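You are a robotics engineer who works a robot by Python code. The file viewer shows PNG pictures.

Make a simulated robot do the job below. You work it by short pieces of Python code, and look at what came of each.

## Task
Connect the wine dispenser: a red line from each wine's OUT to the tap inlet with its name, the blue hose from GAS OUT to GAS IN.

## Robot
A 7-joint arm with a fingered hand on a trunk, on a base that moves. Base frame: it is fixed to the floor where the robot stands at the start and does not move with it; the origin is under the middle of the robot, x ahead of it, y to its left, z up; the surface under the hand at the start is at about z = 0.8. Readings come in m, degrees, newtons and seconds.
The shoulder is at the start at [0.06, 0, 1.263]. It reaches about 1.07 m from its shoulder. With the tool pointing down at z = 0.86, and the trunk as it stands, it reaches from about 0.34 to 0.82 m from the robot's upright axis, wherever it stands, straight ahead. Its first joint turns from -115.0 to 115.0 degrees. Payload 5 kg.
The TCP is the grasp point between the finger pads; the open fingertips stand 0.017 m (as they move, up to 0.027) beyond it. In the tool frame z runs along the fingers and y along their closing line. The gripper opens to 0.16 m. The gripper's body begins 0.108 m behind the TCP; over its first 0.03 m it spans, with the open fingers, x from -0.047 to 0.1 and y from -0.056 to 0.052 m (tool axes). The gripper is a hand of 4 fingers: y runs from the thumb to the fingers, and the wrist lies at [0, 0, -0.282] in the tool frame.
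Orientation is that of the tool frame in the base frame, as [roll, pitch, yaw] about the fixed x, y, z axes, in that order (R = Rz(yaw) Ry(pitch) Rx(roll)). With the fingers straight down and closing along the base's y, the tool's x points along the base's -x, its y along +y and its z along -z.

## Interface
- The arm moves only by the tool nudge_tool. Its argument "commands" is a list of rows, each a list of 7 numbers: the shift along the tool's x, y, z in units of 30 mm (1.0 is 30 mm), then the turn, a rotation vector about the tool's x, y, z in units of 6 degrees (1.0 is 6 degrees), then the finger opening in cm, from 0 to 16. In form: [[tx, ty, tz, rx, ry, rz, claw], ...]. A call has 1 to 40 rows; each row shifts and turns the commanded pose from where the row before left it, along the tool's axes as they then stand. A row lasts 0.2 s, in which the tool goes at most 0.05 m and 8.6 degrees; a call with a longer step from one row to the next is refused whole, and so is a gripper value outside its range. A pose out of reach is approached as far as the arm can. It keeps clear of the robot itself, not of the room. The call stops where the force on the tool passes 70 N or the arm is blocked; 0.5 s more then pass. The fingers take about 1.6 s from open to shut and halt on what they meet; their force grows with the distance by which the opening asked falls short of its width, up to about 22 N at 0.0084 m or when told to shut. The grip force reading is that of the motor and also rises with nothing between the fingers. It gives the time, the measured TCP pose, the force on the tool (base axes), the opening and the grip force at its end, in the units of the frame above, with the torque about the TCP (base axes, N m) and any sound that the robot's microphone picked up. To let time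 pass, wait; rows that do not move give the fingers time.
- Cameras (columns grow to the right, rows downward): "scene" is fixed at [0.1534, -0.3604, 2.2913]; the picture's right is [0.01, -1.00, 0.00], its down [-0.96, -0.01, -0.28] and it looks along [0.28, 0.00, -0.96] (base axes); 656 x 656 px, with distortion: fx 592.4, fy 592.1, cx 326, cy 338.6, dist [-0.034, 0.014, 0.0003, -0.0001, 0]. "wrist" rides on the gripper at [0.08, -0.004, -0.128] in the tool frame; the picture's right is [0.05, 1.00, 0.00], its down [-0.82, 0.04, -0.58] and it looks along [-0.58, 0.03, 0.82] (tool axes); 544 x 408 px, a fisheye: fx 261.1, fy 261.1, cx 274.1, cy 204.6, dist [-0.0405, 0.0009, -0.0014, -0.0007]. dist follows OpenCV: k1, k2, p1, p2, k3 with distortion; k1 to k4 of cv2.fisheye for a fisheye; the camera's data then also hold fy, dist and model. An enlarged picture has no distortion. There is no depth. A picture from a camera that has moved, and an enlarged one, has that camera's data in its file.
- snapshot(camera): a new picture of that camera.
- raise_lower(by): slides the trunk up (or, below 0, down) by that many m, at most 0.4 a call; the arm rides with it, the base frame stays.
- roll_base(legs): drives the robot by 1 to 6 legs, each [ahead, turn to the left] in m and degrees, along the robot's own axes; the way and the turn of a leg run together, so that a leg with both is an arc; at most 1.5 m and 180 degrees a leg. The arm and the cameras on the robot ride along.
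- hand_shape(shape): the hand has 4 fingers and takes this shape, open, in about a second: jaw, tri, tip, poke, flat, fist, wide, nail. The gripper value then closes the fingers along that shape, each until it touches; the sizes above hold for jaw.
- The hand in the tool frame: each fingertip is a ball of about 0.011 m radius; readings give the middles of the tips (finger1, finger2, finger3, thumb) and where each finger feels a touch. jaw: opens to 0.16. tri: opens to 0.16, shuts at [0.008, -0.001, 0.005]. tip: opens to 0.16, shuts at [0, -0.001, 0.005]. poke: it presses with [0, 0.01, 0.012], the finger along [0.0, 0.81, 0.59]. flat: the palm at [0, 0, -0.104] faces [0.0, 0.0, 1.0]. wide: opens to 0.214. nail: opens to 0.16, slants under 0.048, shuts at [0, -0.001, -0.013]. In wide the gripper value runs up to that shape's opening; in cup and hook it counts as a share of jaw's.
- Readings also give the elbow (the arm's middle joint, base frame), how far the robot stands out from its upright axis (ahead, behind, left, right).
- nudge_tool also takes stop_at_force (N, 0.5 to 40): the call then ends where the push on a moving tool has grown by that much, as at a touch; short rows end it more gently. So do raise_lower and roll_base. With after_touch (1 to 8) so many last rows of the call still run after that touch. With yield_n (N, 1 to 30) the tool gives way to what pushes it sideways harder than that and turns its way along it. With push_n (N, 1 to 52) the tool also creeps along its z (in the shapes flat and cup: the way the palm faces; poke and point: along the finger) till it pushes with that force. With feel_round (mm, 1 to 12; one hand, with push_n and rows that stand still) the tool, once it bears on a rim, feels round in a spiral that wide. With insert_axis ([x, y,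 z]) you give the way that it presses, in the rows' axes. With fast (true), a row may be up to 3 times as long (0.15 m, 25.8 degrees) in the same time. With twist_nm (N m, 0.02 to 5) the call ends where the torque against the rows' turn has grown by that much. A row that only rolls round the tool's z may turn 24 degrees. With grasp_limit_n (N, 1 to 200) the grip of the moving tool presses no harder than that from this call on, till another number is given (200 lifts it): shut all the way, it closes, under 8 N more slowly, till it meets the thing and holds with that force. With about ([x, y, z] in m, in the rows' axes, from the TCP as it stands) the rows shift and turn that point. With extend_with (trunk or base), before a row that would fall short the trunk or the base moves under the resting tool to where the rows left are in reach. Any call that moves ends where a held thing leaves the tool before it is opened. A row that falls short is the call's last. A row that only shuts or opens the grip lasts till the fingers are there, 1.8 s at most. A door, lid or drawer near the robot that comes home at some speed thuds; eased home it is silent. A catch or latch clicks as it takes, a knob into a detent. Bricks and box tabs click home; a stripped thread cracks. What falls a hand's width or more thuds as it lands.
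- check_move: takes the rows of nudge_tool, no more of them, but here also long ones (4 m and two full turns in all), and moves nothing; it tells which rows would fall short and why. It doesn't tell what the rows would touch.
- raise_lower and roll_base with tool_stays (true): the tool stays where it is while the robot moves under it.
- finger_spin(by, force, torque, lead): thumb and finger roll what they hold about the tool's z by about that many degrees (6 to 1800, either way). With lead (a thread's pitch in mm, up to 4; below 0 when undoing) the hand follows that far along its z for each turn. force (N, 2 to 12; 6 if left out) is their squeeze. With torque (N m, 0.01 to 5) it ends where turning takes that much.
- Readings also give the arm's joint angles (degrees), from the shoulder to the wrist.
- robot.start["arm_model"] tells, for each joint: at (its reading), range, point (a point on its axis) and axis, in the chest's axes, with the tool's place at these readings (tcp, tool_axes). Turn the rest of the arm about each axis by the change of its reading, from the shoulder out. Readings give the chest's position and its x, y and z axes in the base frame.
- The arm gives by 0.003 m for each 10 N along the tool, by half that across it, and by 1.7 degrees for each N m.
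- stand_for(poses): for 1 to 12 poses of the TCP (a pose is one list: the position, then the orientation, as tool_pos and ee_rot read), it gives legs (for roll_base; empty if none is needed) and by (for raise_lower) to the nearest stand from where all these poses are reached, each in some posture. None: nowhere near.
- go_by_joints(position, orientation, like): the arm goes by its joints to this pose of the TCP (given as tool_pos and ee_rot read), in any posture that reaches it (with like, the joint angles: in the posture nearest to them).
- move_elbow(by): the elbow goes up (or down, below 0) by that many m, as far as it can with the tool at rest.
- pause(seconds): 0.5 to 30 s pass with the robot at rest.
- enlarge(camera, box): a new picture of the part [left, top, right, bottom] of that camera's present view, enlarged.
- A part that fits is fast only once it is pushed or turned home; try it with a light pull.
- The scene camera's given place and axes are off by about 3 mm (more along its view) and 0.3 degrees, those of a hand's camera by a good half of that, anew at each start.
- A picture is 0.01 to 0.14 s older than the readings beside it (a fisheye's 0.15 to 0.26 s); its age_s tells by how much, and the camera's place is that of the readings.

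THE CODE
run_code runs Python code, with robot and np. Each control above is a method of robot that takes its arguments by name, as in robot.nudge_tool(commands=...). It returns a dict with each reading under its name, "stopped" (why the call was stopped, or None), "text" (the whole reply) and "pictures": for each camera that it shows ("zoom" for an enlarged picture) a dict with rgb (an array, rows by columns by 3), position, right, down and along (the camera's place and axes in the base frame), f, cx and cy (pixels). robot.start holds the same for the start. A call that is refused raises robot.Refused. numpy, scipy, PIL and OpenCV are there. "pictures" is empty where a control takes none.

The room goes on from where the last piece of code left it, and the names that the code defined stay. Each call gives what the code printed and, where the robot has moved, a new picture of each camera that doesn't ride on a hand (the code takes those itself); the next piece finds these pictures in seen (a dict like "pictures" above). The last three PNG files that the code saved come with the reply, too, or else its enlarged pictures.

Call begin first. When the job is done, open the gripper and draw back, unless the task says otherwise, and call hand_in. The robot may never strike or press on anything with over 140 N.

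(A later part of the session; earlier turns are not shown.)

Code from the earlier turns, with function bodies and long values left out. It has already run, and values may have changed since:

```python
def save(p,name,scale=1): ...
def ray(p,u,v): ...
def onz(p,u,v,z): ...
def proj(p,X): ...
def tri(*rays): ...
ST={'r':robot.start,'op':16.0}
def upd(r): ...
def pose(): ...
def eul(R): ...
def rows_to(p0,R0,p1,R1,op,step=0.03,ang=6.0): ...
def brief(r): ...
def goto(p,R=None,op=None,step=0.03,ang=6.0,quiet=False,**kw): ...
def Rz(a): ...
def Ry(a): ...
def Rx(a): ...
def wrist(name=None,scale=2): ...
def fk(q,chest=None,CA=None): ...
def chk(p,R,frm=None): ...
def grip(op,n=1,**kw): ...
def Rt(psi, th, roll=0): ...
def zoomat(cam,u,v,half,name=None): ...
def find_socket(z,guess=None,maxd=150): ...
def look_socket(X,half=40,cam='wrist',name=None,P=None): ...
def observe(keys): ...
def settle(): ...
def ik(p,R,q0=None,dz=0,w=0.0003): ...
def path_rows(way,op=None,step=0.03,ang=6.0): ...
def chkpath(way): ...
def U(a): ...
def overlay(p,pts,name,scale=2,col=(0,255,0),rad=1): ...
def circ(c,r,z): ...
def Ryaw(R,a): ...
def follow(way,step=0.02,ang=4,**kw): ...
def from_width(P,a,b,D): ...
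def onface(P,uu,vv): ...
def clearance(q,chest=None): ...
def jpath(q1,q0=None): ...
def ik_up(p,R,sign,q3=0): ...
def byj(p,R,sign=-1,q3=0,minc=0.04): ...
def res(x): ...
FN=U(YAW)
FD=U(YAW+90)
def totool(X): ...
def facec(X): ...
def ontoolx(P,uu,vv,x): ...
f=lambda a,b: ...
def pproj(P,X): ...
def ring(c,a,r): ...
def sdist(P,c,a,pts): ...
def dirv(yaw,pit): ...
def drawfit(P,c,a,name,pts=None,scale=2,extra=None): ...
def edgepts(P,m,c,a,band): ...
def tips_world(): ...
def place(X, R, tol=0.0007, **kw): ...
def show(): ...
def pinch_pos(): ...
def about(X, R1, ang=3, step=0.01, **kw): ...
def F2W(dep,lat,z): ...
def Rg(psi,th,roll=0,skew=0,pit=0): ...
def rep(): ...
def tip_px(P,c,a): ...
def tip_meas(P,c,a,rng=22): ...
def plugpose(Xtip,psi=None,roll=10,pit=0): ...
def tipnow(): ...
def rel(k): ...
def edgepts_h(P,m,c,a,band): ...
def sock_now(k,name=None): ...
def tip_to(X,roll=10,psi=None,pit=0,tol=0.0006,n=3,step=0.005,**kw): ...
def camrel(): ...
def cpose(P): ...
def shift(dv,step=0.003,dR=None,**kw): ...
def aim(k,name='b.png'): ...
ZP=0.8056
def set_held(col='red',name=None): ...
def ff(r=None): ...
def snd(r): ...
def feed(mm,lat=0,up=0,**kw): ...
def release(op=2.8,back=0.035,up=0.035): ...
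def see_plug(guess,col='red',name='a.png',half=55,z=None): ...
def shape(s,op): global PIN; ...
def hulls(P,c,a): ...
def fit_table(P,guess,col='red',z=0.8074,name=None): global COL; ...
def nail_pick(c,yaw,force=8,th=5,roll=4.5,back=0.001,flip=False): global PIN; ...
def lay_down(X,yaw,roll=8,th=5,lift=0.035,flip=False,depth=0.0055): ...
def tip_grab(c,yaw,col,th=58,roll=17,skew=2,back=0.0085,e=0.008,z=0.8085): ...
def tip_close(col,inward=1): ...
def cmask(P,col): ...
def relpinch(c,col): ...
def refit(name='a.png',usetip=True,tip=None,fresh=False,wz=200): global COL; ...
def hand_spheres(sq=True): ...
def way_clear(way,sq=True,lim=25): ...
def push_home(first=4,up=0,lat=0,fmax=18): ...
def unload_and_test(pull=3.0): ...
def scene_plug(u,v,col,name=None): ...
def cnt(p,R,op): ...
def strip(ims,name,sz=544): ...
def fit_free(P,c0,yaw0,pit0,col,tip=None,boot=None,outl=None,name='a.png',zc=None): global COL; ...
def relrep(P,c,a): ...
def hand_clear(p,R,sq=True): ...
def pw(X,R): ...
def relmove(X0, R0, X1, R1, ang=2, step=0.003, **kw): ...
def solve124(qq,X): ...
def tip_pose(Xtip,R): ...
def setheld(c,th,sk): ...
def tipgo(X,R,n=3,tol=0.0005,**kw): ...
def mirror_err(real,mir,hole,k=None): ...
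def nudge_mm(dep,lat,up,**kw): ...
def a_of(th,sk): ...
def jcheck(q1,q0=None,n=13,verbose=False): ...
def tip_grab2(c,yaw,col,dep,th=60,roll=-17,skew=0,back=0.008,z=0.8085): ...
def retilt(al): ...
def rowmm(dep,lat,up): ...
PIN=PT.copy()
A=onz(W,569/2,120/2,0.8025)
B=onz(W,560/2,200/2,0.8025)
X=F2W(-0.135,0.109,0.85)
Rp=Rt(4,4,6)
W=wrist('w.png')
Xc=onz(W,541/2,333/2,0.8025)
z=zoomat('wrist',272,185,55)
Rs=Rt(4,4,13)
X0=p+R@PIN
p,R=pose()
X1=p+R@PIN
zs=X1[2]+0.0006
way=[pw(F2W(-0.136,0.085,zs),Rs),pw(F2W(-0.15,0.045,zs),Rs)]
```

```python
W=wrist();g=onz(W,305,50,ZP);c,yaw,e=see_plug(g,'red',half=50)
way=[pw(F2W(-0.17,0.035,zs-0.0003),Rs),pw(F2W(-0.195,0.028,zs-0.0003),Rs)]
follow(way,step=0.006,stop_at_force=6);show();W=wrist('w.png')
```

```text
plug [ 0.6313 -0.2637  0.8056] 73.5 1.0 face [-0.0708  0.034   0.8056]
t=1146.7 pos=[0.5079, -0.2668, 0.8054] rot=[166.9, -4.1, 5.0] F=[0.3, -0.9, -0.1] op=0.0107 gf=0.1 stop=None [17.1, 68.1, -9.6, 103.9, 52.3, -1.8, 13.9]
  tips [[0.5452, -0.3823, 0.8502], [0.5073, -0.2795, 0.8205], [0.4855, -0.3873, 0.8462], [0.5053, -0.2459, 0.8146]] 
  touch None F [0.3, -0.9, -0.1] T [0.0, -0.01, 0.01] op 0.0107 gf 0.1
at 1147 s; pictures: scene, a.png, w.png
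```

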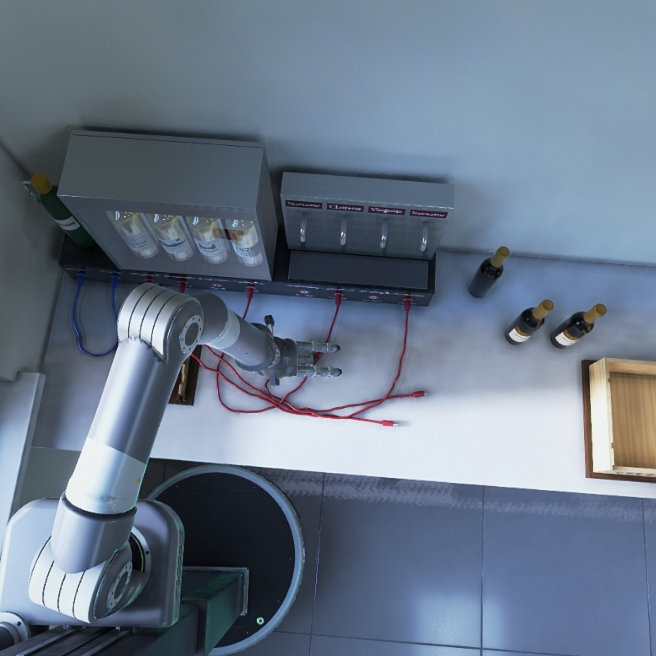

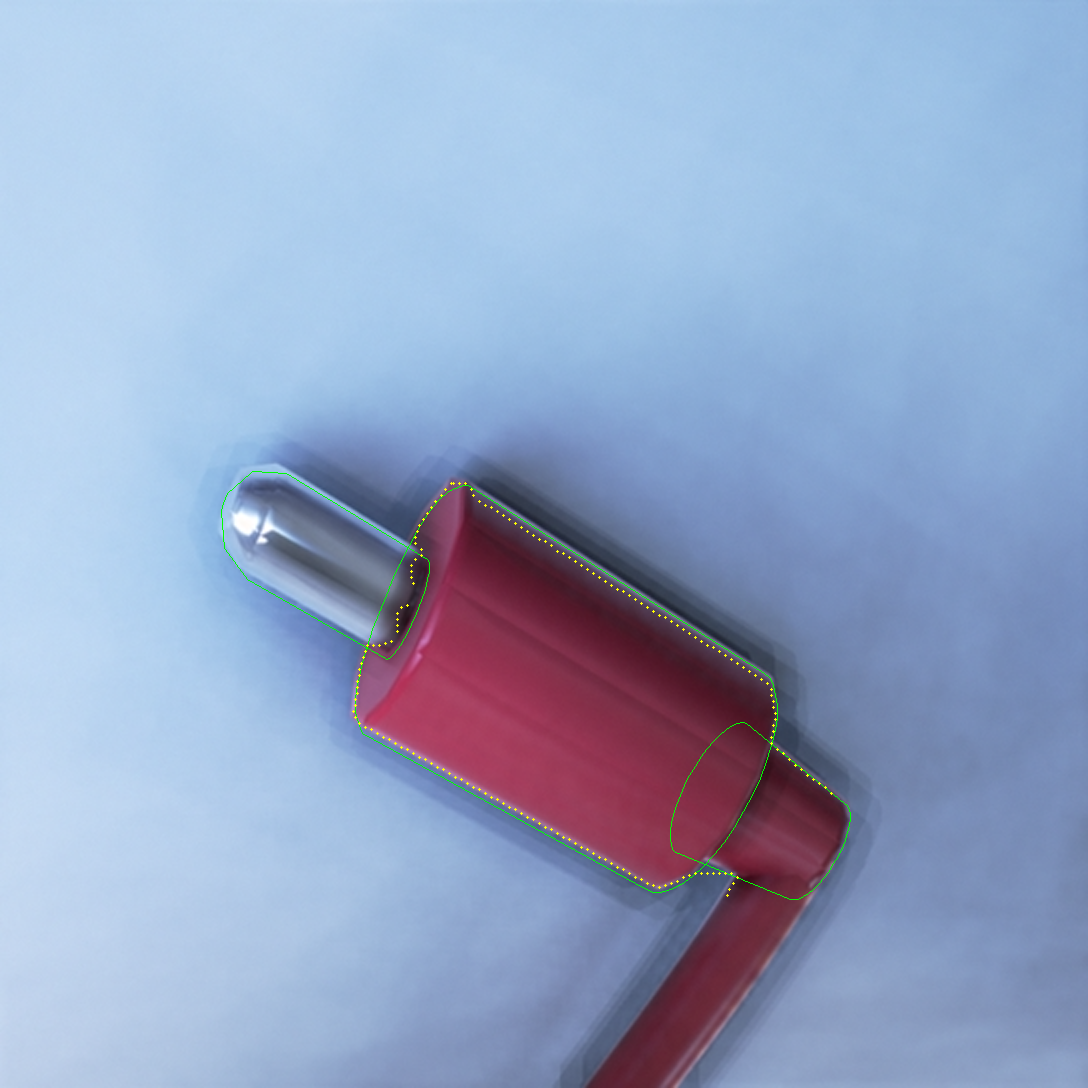

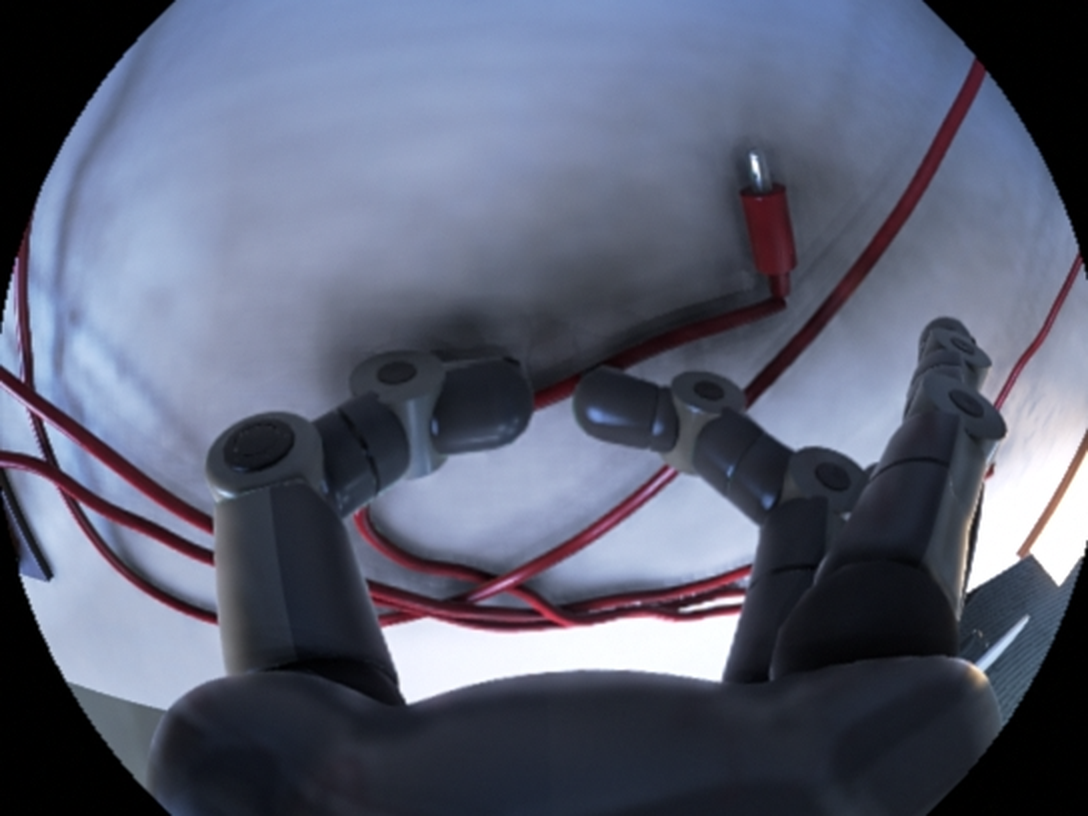

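```python
g=onz(W,384,116,ZP);print(facec(g))
shift([0,0,0.035],step=0.01);grip(2.3)
place(np.array([g[0],g[1],0.855]),Rt(10,4,6),tol=0.002)
c,yaw,e=see_plug(g,'red');wrist('w.png')
print({k:v for k,v in hand_clear(*pw(np.array([c[0],c[1],0.817]),Rt(yaw,3,6)),False).items() if v[0]<60})
```

```text
[-0.1381 -0.0361  0.8056]
t=1149.1 pos=[0.5078, -0.2664, 0.8401] rot=[166.9, -4.0, 4.9] F=[0.7, 0.1, 0.4] op=0.0248 gf=0.0 stop=None [[0.0302, 0.1249, -0.0148], [0.0002, 0.0222, -0.0117], [-0.0298, 0.1248, -0.0152], [-0.0002, -0.0271, -0.0141]]
pinch [ 0.5584 -0.3302  0.8557] err [-1.1 -1.   0.7] t=1151.3 pos=[0.5599, -0.3334, 0.843] rot=[173.6, -3.9, 10.1] F=[0.2, -0.6, 0.2] op=0.0235 gf=0.1 stop=None
Traceback (most recent call last):
  File "code214", line 4, in <module>
    c,yaw,e=see_plug(g,'red');wrist('w.png')
            ~~~~~~~~^^^^^^^^^
  File "code58", line 9, in see_plug
    P=zoomat('wrist',uu,vv,half);o=fit_table(P,guess,col,z,name);print('plug',o[0],round(o[1],1),round(o[2],1),'face',facec(o[0]));return o
                                   ~~~~~~~~~^^^^^^^^^^^^^^^^^^^^
  File "code59", line 17, in fit_table
    i=int(np.argmin([np.hypot(x-g[0],y-g[1]) for y,x in cm]))
          ~~~~~~~~~^^^^^^^^^^^^^^^^^^^^^^^^^^^^^^^^^^^^^^^^^
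ValueError: attempt to get argmin of an empty sequence
at 1151 s; pictures: scene, 1639_zoom.png
```

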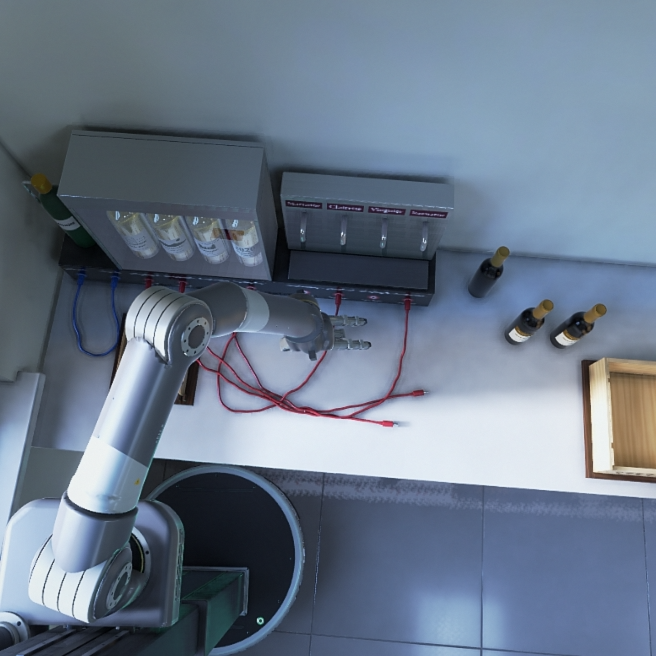

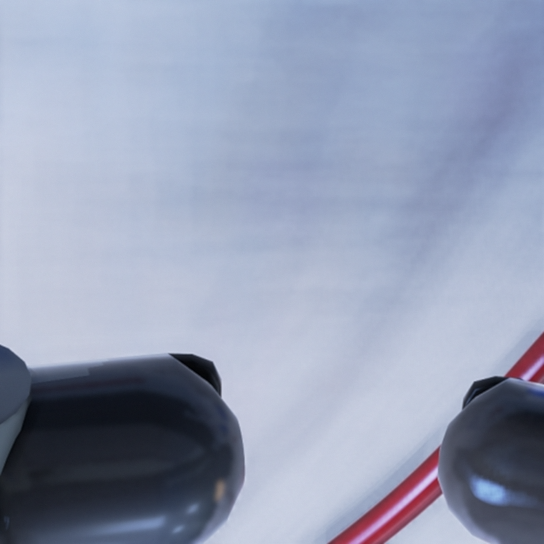

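```python
W=wrist('w.png');z=zoomat('scene',260,345,70,'a.png')
```

```text
at 1153 s; pictures: w.png, a.png
```

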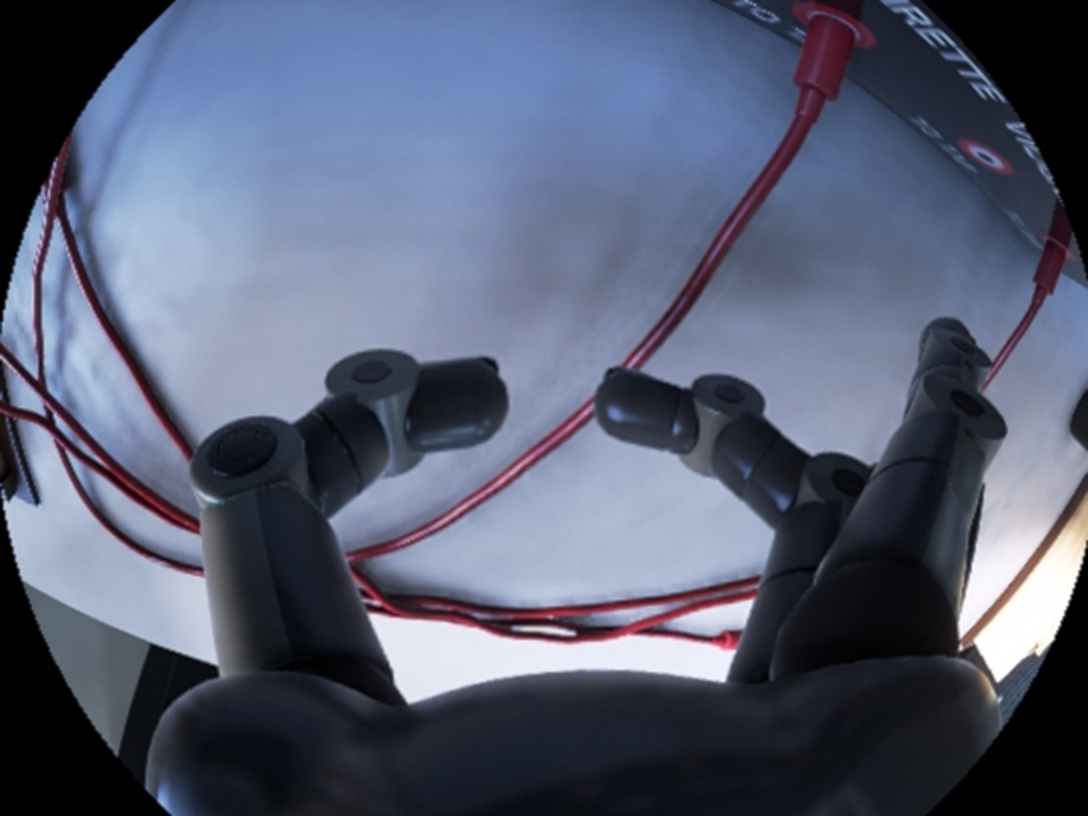

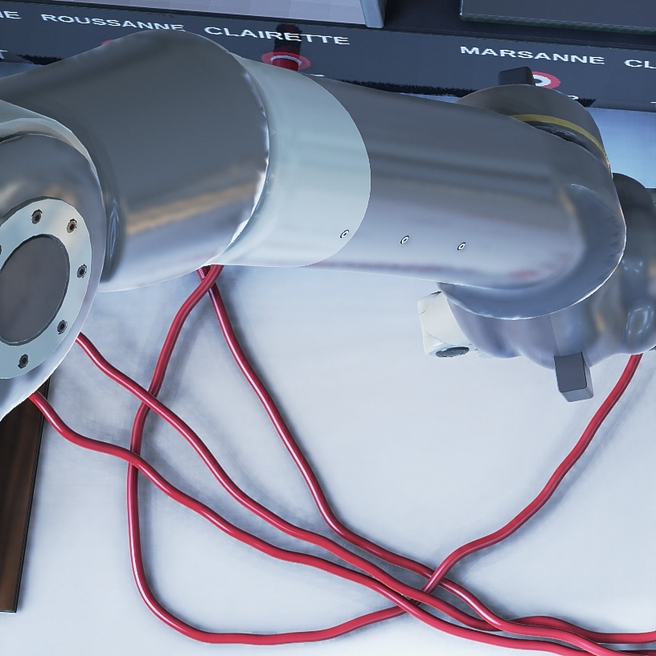

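```python
way=[pw(F2W(-0.16,0.0,0.90),Rt(10,4,6)),pw(F2W(-0.16,0.17,0.90),Rt(10,4,6))]
print(way_clear(way,False));t=chkpath(way);print(t)
if 'every row' in t:
    follow(way,step=0.025,ang=5);print(ST['r'].get('elbow'));W=wrist('w.png')
```

```text
{'counter': (23, 17)}
5 rows: every row is in reach
t=1155.0 pos=[0.553, -0.1252, 0.8877] rot=[174.1, -4.1, 10.4] F=[-0.4, 0.1, -0.1] op=0.0235 gf=0.1 stop=None [-3.5, 57.3, -17.7, 109.8, 47.0, 15.4, 20.6]
[0.4087, 0.0098, 1.529]
at 1155 s; pictures: scene, w.png
```

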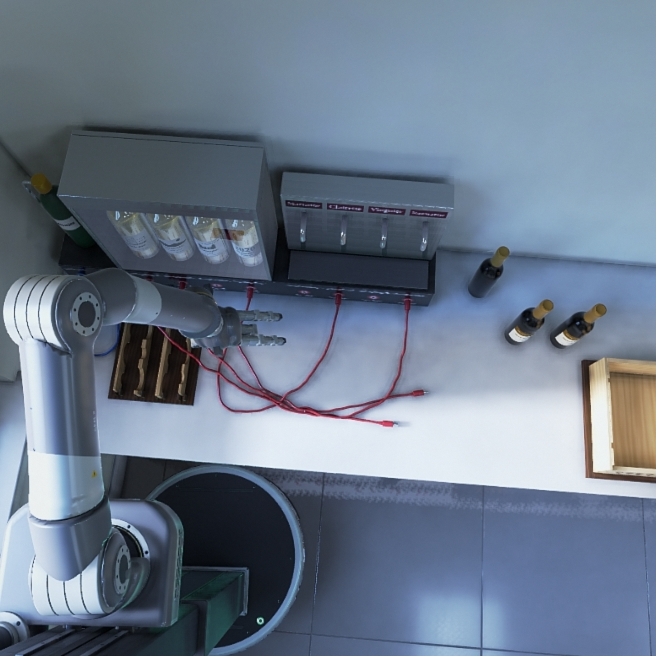

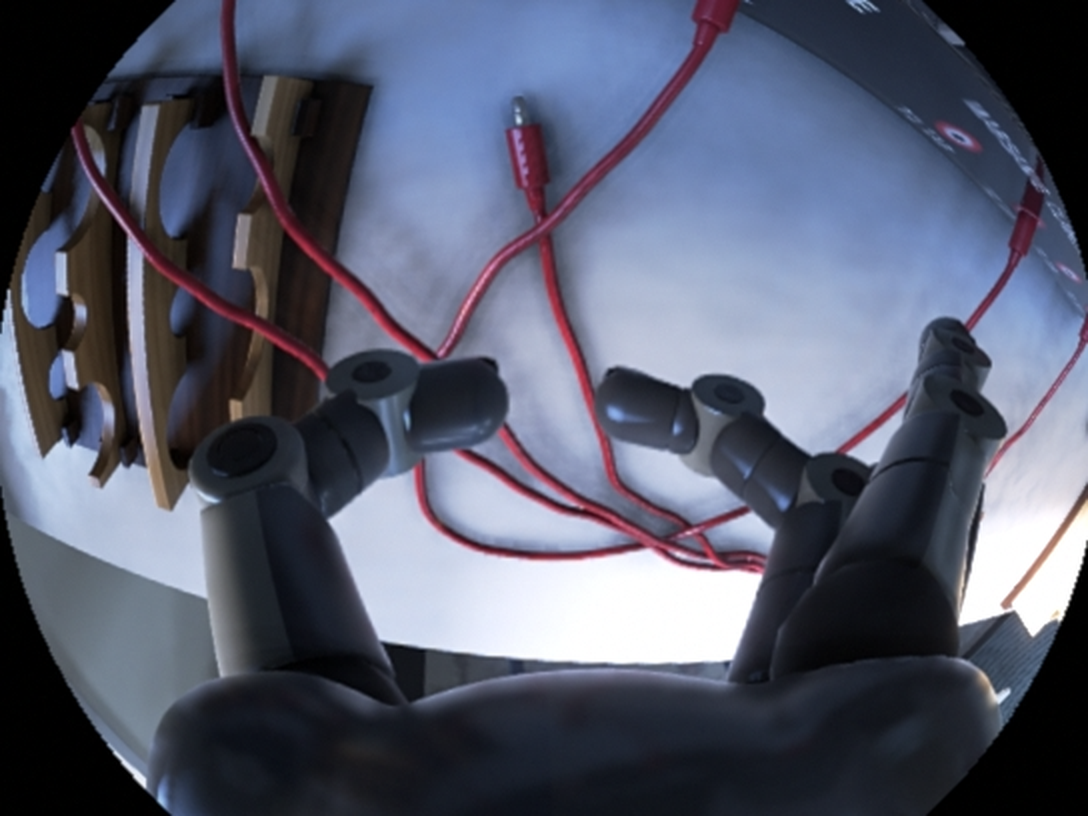

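```python
Rs=Rt(-12,4,13)
way=[pw(F2W(-0.19,0.0,0.91),Rt(0,4,8)),pw(F2W(-0.20,-0.245,0.87),Rs)]
print(way_clear(way,False));t=chkpath(way);print(t)
if 'every row' in t:
    follow(way,step=0.025,ang=5);print(ST['r'].get('elbow'));W=wrist('w.png')
    for X in (F2W(-0.19,-0.38,0.817),F2W(-0.17,-0.41,0.817),F2W(-0.22,-0.44,0.817)):
        print(hand_clear(*pw(X,Rs),False)['bottle'],chk(*pw(X,Rs)).split('\nfingertips')[0])
```

```text
{}
8 rows: every row is in reach
t=1158.8 pos=[0.4831, -0.536, 0.8587] rot=[167.3, -3.3, -11.2] F=[-0.3, -0.7, -0.3] op=0.0235 gf=0.1 stop=None [27.5, 77.3, -33.4, 74.8, 38.9, 35.2, 17.1]
[0.3891, -0.1979, 1.4043]
(87, 0) would fall short: row 5 (row 5: the arm is stretched; short by 0.003 m and 0.0 degrees; the last pose is in reach with the trunk moved by -0.05 m; with extend_with the robot looks for a place from which the rows are in reach)
(59, 0) would fall short: row 5, 6 (row 5: the arm is stretched; short by 0.013 m and 0.0 degrees; the last pose is in reach with the trunk moved by -0.15 m; with extend_with the robot looks for a place from which the rows are in reach)
(104, 1) would fall short: row 6, 7 (row 6: the arm is stretched; short by 0.013 m and 0.0 degrees; the last pose is in reach with the trunk moved by -0.15 m; with extend_with the robot looks for a place from which the rows are in reach)
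at 1159 s; pictures: scene, w.png
```

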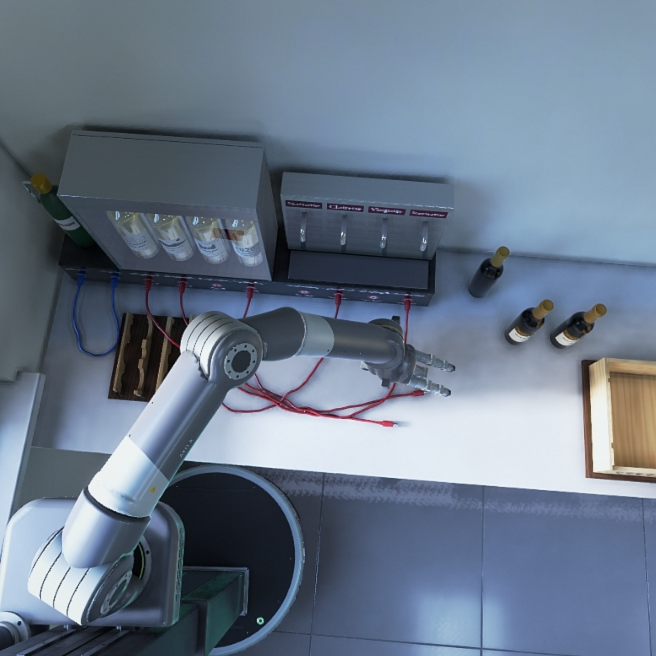

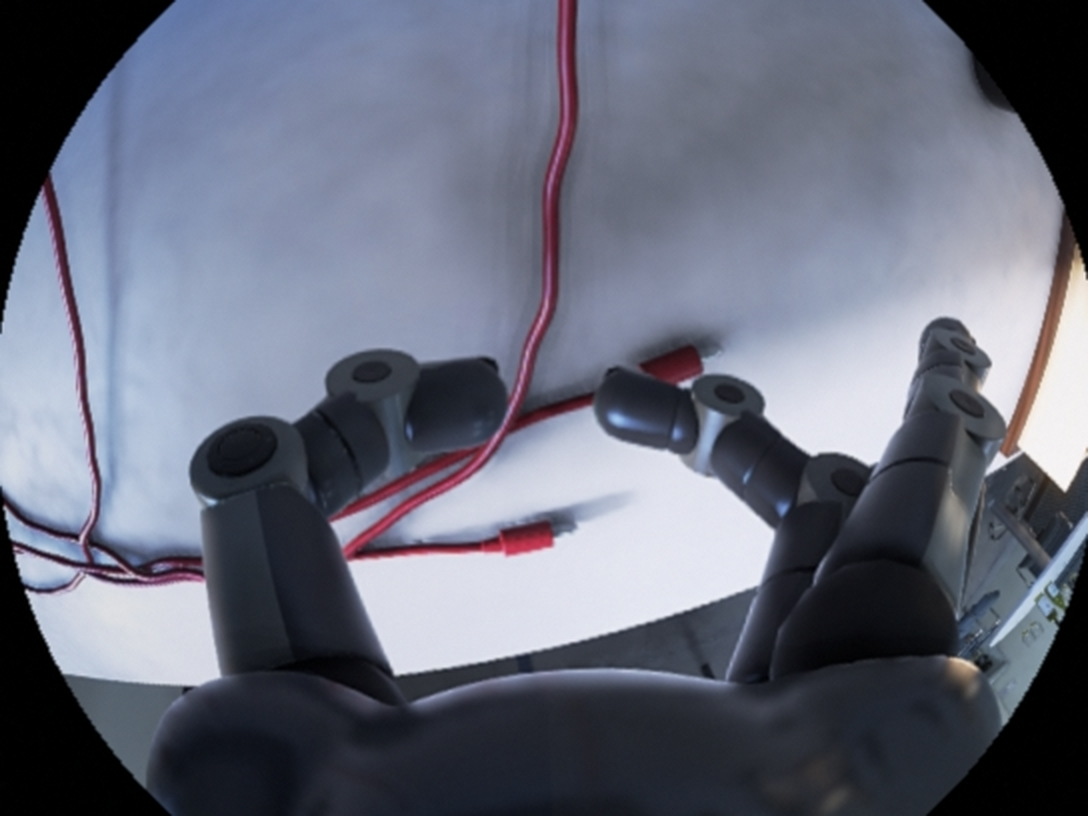

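```python
r=upd(robot.raise_lower(by=-0.12,tool_stays=True));print(brief(r),r['chest position'],r['joint angles'])
W=wrist();pts=[onz(W,u/2,v/2,0.8035) for u,v in [(567,100),(550,200),(548,290),(527,360),(500,440)]];print([facec(x).round(3).tolist() for x in pts]);print(facec(onz(W,672/2,366/2,ZP)))
grip(1.4)
Xc=pts[2]
place(np.array([Xc[0],Xc[1],0.83]),Rs,tol=0.0015);W=wrist('w.png')
```

```text
t=1161.2 pos=[0.4833, -0.5355, 0.8604] rot=[166.9, -3.7, -11.2] F=[0.8, 0.6, -0.1] op=0.0235 gf=0.0 stop=None [0.0003, 0.0005, 1.2301] [23.4, 64.7, -38.9, 82.8, 33.9, 42.4, 14.8]
[[-0.121, -0.275, 0.804], [-0.159, -0.266, 0.804], [-0.194, -0.262, 0.804], [-0.223, -0.25, 0.804], [-0.259, -0.234, 0.804]]
[-0.2373 -0.3144  0.8056]
t=1162.5 pos=[0.4835, -0.5373, 0.8602] rot=[167.1, -3.6, -11.1] F=[-0.5, -0.2, -0.3] op=0.0137 gf=0.1 stop=None [[0.0306, 0.1223, -0.0124], [-0.0005, 0.0159, -0.0123], [-0.0296, 0.1212, -0.011], [-0.0002, -0.0208, -0.0136]]
pinch [ 0.4895 -0.5512  0.8309] err [ 1.  -0.5  0.9] t=1164.8 pos=[0.4894, -0.5561, 0.8187] rot=[167.2, -3.9, -11.1] F=[0.7, 0.3, -0.5] op=0.0138 gf=0.1 stop=None
at 1165 s; pictures: scene, w.png
```

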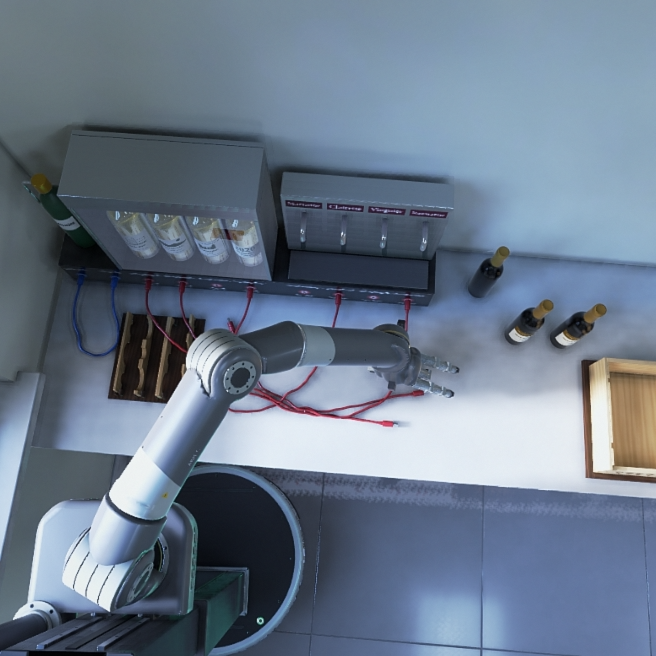

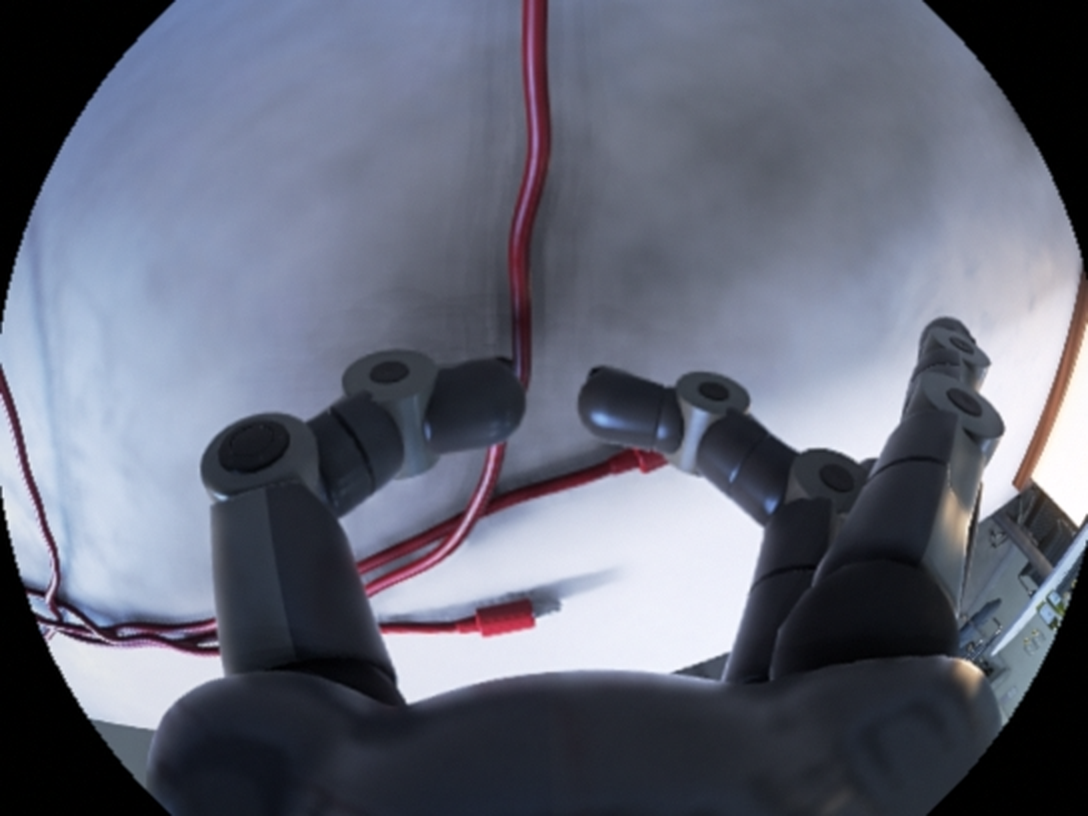

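```python
X=np.array([Xc[0],Xc[1],0.817])+FD*0.003
place(X,Rs,step=0.006,tol=0.001)
r=upd(robot.nudge_tool(commands=[[0,0,0,0,0,0,ST['op']]]*8,push_n=1.5));show()
p,R=pose();X1=p+R@PIN;print(facec(X1));zs=X1[2]+0.0003
way=[pw(F2W(-0.195,-0.30,zs),Rs),pw(F2W(-0.185,-0.345,zs),Rs),pw(F2W(-0.17,-0.375,zs),Rs)]
follow(way,step=0.006,stop_at_force=6);show();wrist('w.png')
```

```text
pinch [ 0.489  -0.5478  0.8167] err [ 0.3 -0.1 -0.3] t=1166.4 pos=[0.4888, -0.5528, 0.8045] rot=[166.7, -3.4, -11.0] F=[-0.7, -0.8, -0.2] op=0.0138 gf=0.0 stop=None
  tips [[0.4932, -0.6754, 0.8476], [0.4855, -0.5685, 0.8183], [0.435, -0.6616, 0.8413], [0.4927, -0.5311, 0.8116]] 
  touch [None, None, None, [-0.0012, -0.0459, -0.0064]] F [-0.07, 0.16, 1.23] T [0.13, -0.01, -0.03] op 0.0145 gf 0.0
[-0.1937 -0.2603  0.8153]
t=1173.7 pos=[0.5061, -0.6691, 0.8034] rot=[167.3, -3.9, -11.1] F=[1.8, 2.6, 3.2] op=0.0141 gf=0.0 stop=None [41.0, 86.9, -41.3, 38.8, 25.8, 60.8, 19.3]
  tips [[0.5099, -0.7906, 0.8472], [0.5025, -0.6835, 0.8185], [0.4517, -0.7766, 0.8406], [0.5098, -0.6461, 0.8121]] 
  touch [None, None, None, [-0.0001, -0.0457, -0.0068]] F [1.8, 2.6, 3.2] T [0.08, -0.02, 0.03] op 0.0141 gf 0.0
at 1174 s; pictures: scene, w.png
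```

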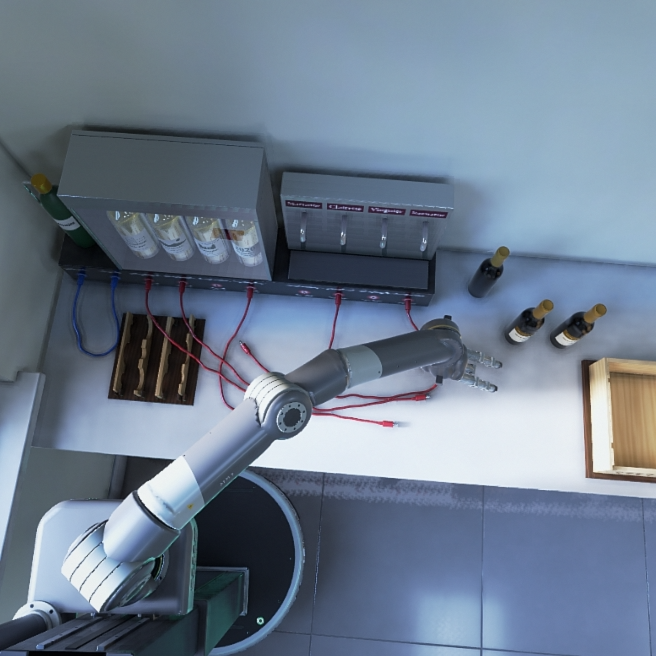

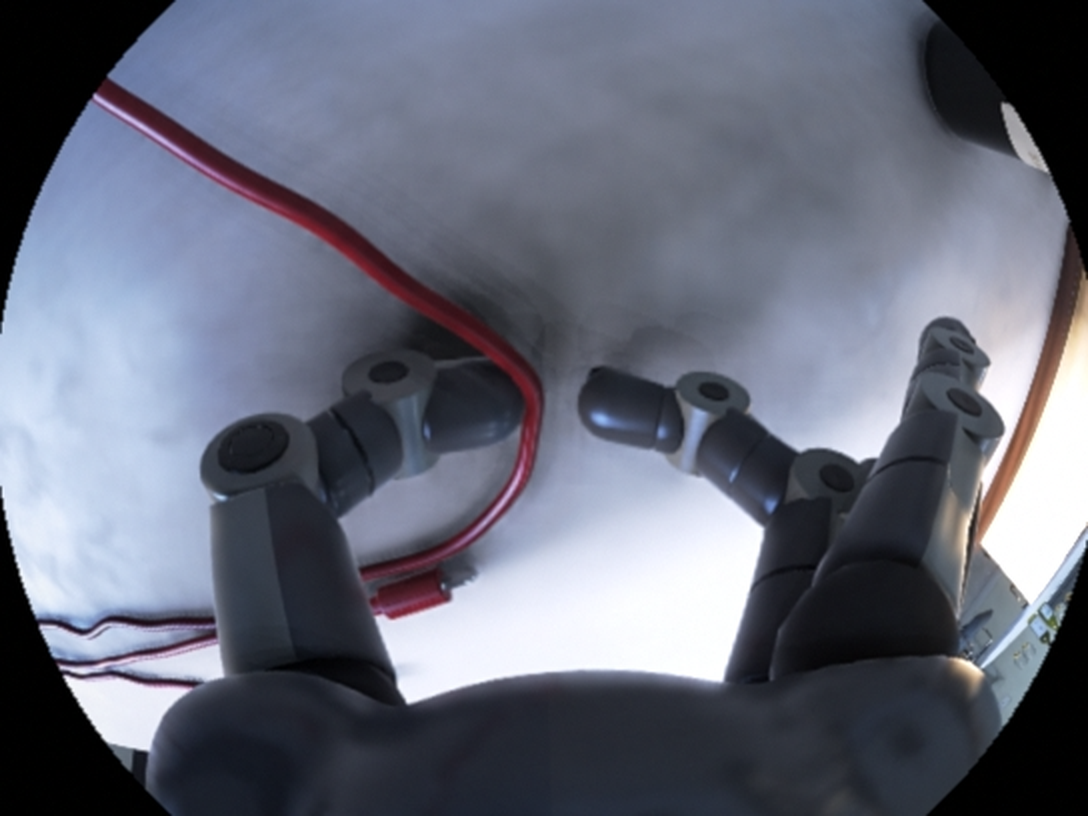

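```python
shift([0,0,0.002]);
ST['op']=0.0;r=upd(robot.nudge_tool(commands=[[0,0,0,0,0,0,0.0]]*3,grasp_limit_n=3));show()
shift(np.array([0,0,0.02])-FN*0.003,step=0.006,stop_at_force=5);show()
z=zoomat('wrist',272,195,70);save(z,'a.png',1.5);wrist('w.png')
```

```text
tips [[0.5127, -0.779, 0.8362], [0.5038, -0.6716, 0.8168], [0.453, -0.7717, 0.8346], [0.5094, -0.6468, 0.813]] 
  touch None F [2.13, 1.92, 0.39] T [0.0, 0.01, -0.01] op 0.0 gf 3.4
  tips [[0.5089, -0.7802, 0.8552], [0.5005, -0.672, 0.8361], [0.4502, -0.7688, 0.8518], [0.5062, -0.6472, 0.8323]] 
  touch None F [2.4, 2.7, 0.7] T [-0.05, 0.05, -0.01] op 0.0 gf 3.0
at 1178 s; pictures: scene, a.png, w.png
```

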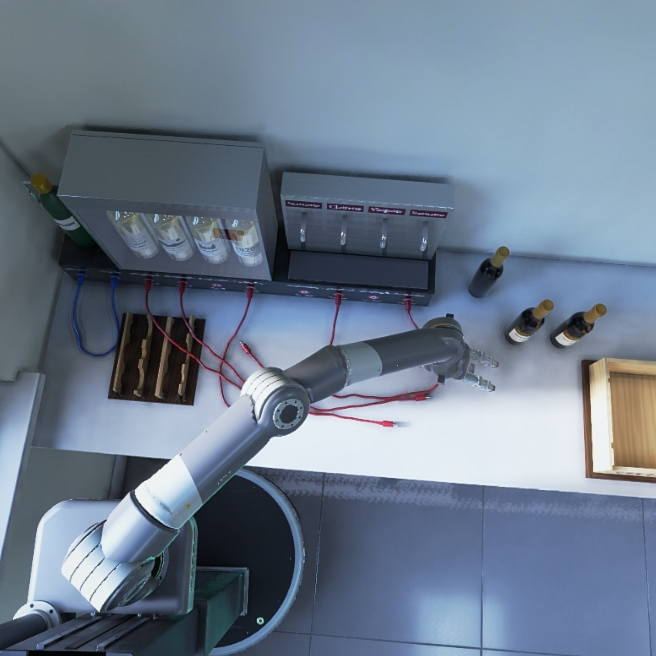

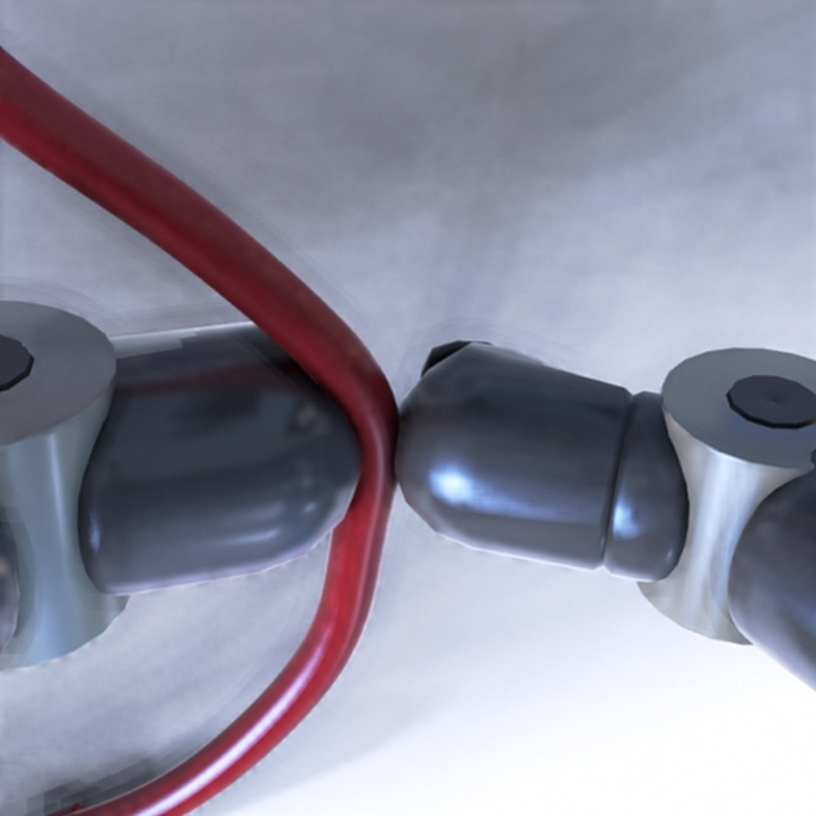

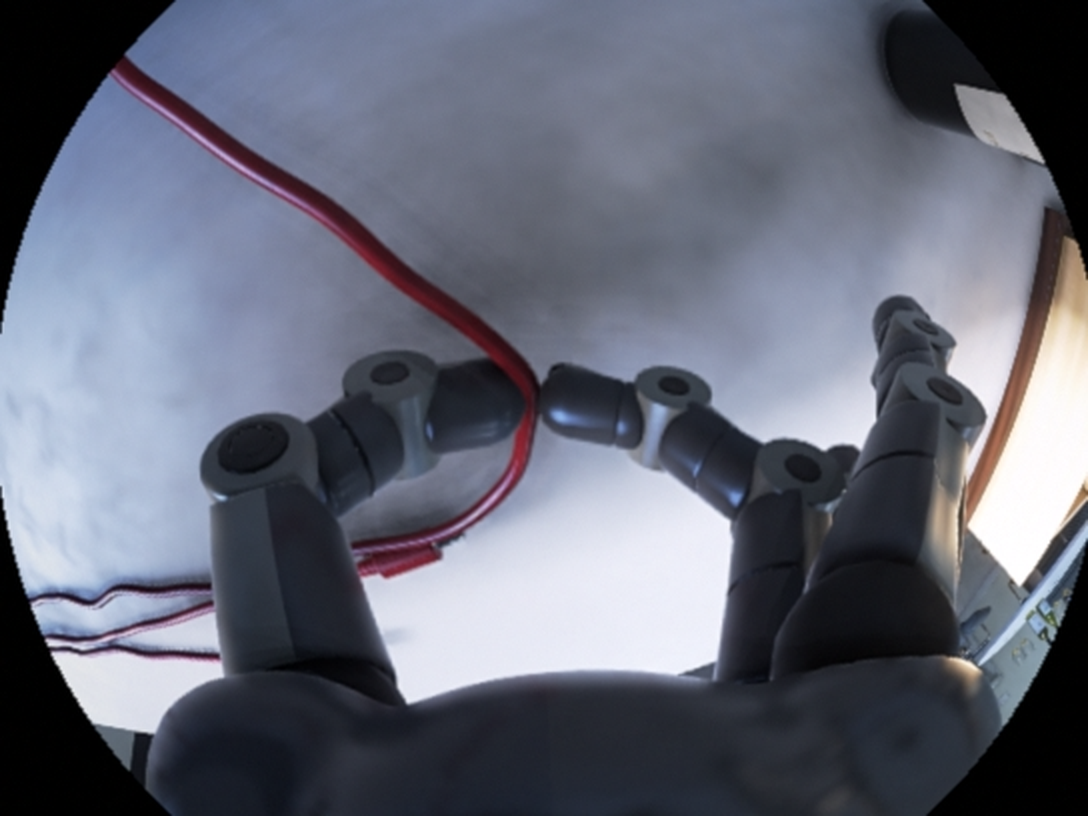

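```python
way=[pw(F2W(-0.172,-0.36,0.83),Rs),pw(F2W(-0.185,-0.33,0.824),Rt(-20,4,11))]
follow(way,step=0.006,stop_at_force=6);show()
grip(2.0)
shift([0,0,0.05],step=0.01);settle();wrist('w.png')
z=zoomat('scene',300,360,135);save(z,'a.png',1.6)
```

```text
t=1180.0 pos=[0.4915, -0.6248, 0.8116] rot=[168.8, -3.9, -19.1] F=[-1.0, -0.1, -0.4] op=0.0 gf=3.1 stop=None [34.5, 79.8, -40.5, 55.9, 29.3, 55.2, 24.0]
  tips [[0.4827, -0.7367, 0.8392], [0.4892, -0.6278, 0.8232], [0.4261, -0.7174, 0.8358], [0.497, -0.6042, 0.8209]] 
  touch None F [-1.0, -0.1, -0.4] T [0.0, -0.03, 0.03] op 0.0 gf 3.1
t=1181.2 pos=[0.4917, -0.6247, 0.8114] rot=[168.8, -4.0, -19.2] F=[-0.8, 0.7, 0.2] op=0.02 gf=0.0 stop=None [[0.0298, 0.1225, -0.0125], [0.0005, 0.0215, -0.0126], [-0.0304, 0.125, -0.0142], [-0.0001, -0.0231, -0.0134]]
at 1184 s; pictures: scene, w.png, a.png
```

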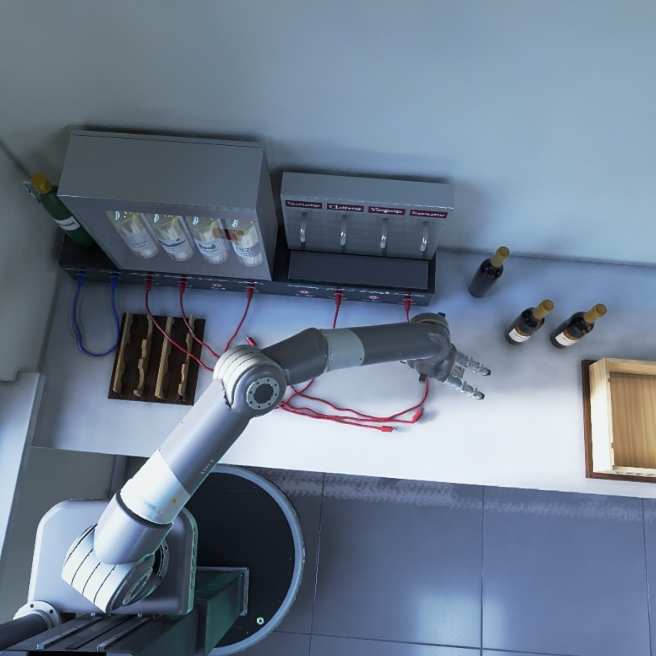

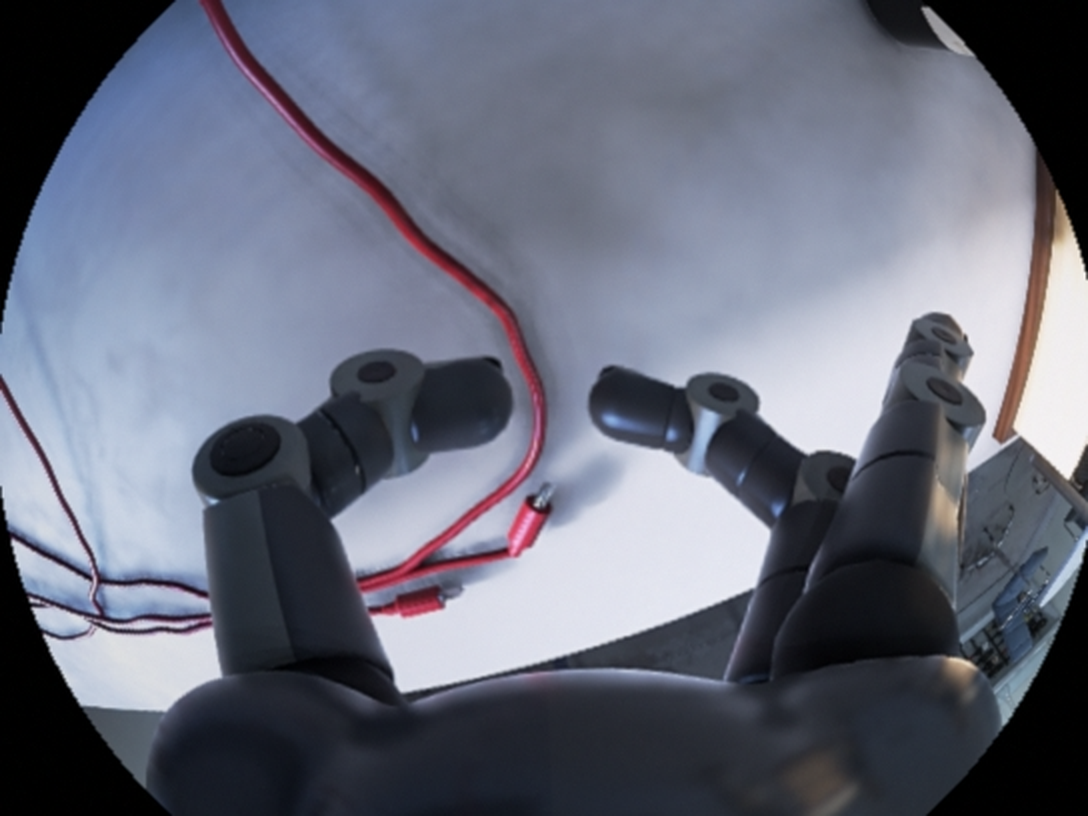

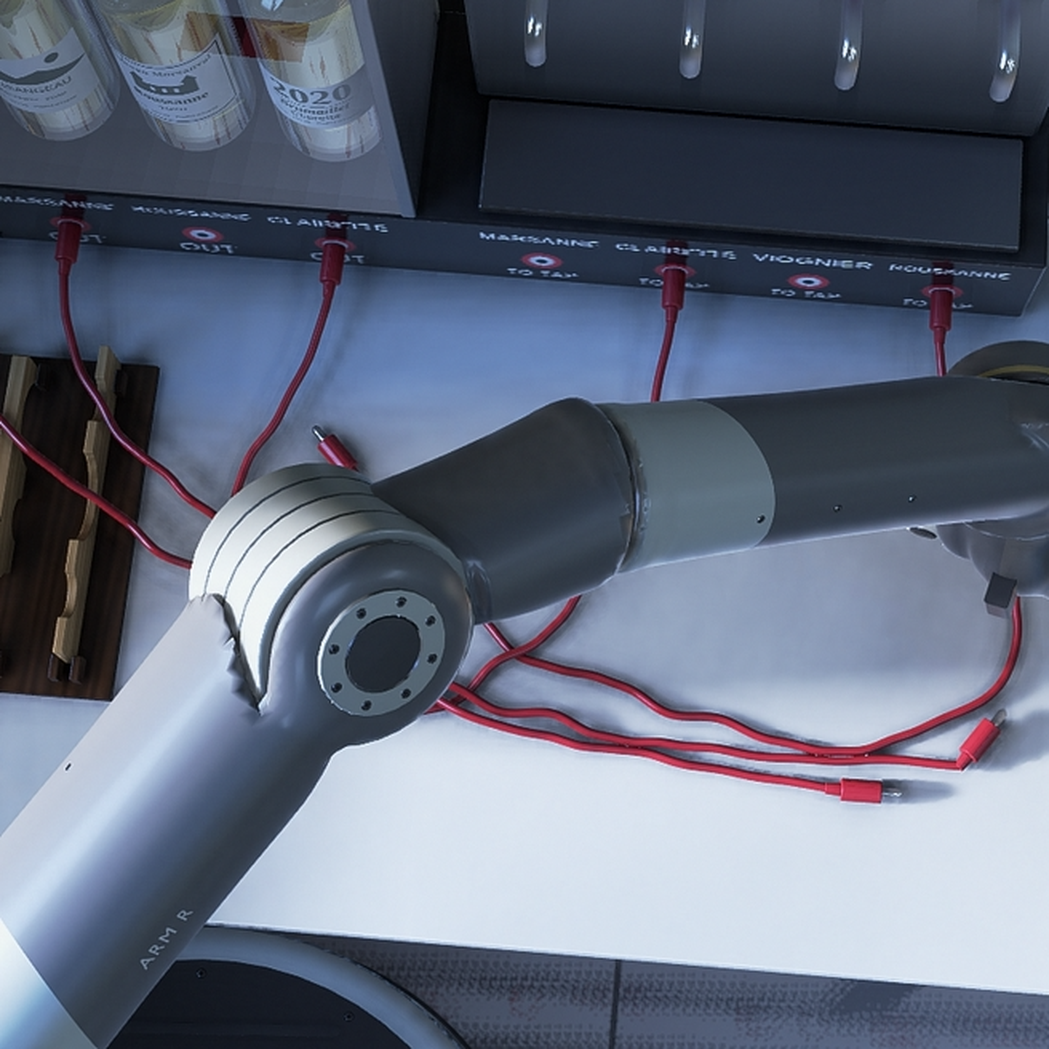

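```python
g=onz(z,335/1.6,450/1.6,0.8075);print(facec(g))
way=[pw(F2W(-0.2,-0.25,0.92),Rt(0,4,6)),pw(F2W(-0.17,0.0,0.92),Rt(25,4,6))]
print(way_clear(way,False));t=chkpath(way);print(t)
if 'every row' in t:
    follow(way,step=0.025,ang=5)
    r=upd(robot.raise_lower(by=0.11,tool_stays=True));print(brief(r),r['chest position'],r['joint angles'])
    way=[pw(np.array([g[0]-0.012,g[1],0.865]),Rt(35,6,6))]
    print(way_clear(way,False));t=chkpath(way);print(t)
    if 'every row' in t:
        follow(way,step=0.02,ang=5);grip(2.4);wrist('w.png');c,yaw,e=see_plug(g,'red')
        for th in (3,8):print({k:v for k,v in hand_clear(*pw(np.array([c[0],c[1],0.817]),Rt(yaw,th,6)),False).items() if v[0]<60})
```

```text
[-0.1332  0.1353  0.8075]
{}
7 rows: every row is in reach
t=1189.9 pos=[0.5329, -0.2942, 0.907] rot=[173.9, -4.1, 25.0] F=[-0.6, -0.1, 0.5] op=0.0197 gf=0.0 stop=None [10.6, 43.5, -26.4, 107.9, 29.2, 34.2, -5.9]
t=1192.1 pos=[0.534, -0.2949, 0.9069] rot=[174.0, -4.1, 25.0] F=[-0.5, -0.5, 0.1] op=0.0197 gf=0.1 stop=None [0.0003, -0.0002, 1.3381] [17.4, 55.8, -17.8, 103.7, 39.7, 23.2, -10.3]
{}
3 rows: every row is in reach
t=1194.2 pos=[0.5648, -0.1611, 0.8524] rot=[173.7, -5.8, 35.7] F=[0.1, 0.0, 0.1] op=0.0197 gf=0.0 stop=None [12.7, 59.4, -6.1, 106.6, 45.2, 9.3, -9.9]
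t=1194.7 pos=[0.5648, -0.161, 0.8527] rot=[173.7, -5.9, 35.7] F=[-0.6, -0.6, -0.7] op=0.0222 gf=0.1 stop=None [[0.0299, 0.1223, -0.0122], [0.0004, 0.0222, -0.0111], [-0.0304, 0.125, -0.0142], [-0.0006, -0.0251, -0.0137]]
plug [ 0.5724 -0.171   0.8056] 40.8 0.4 face [-0.1358  0.1226  0.8056]
{'counter': (-14, 17), 'plinth': (16, 0), 'cab': (16, 0)}
{'counter': (-14, 17), 'plinth': (16, 0), 'cab': (17, 0)}
at 1195 s; pictures: scene, w.png, a.png
```

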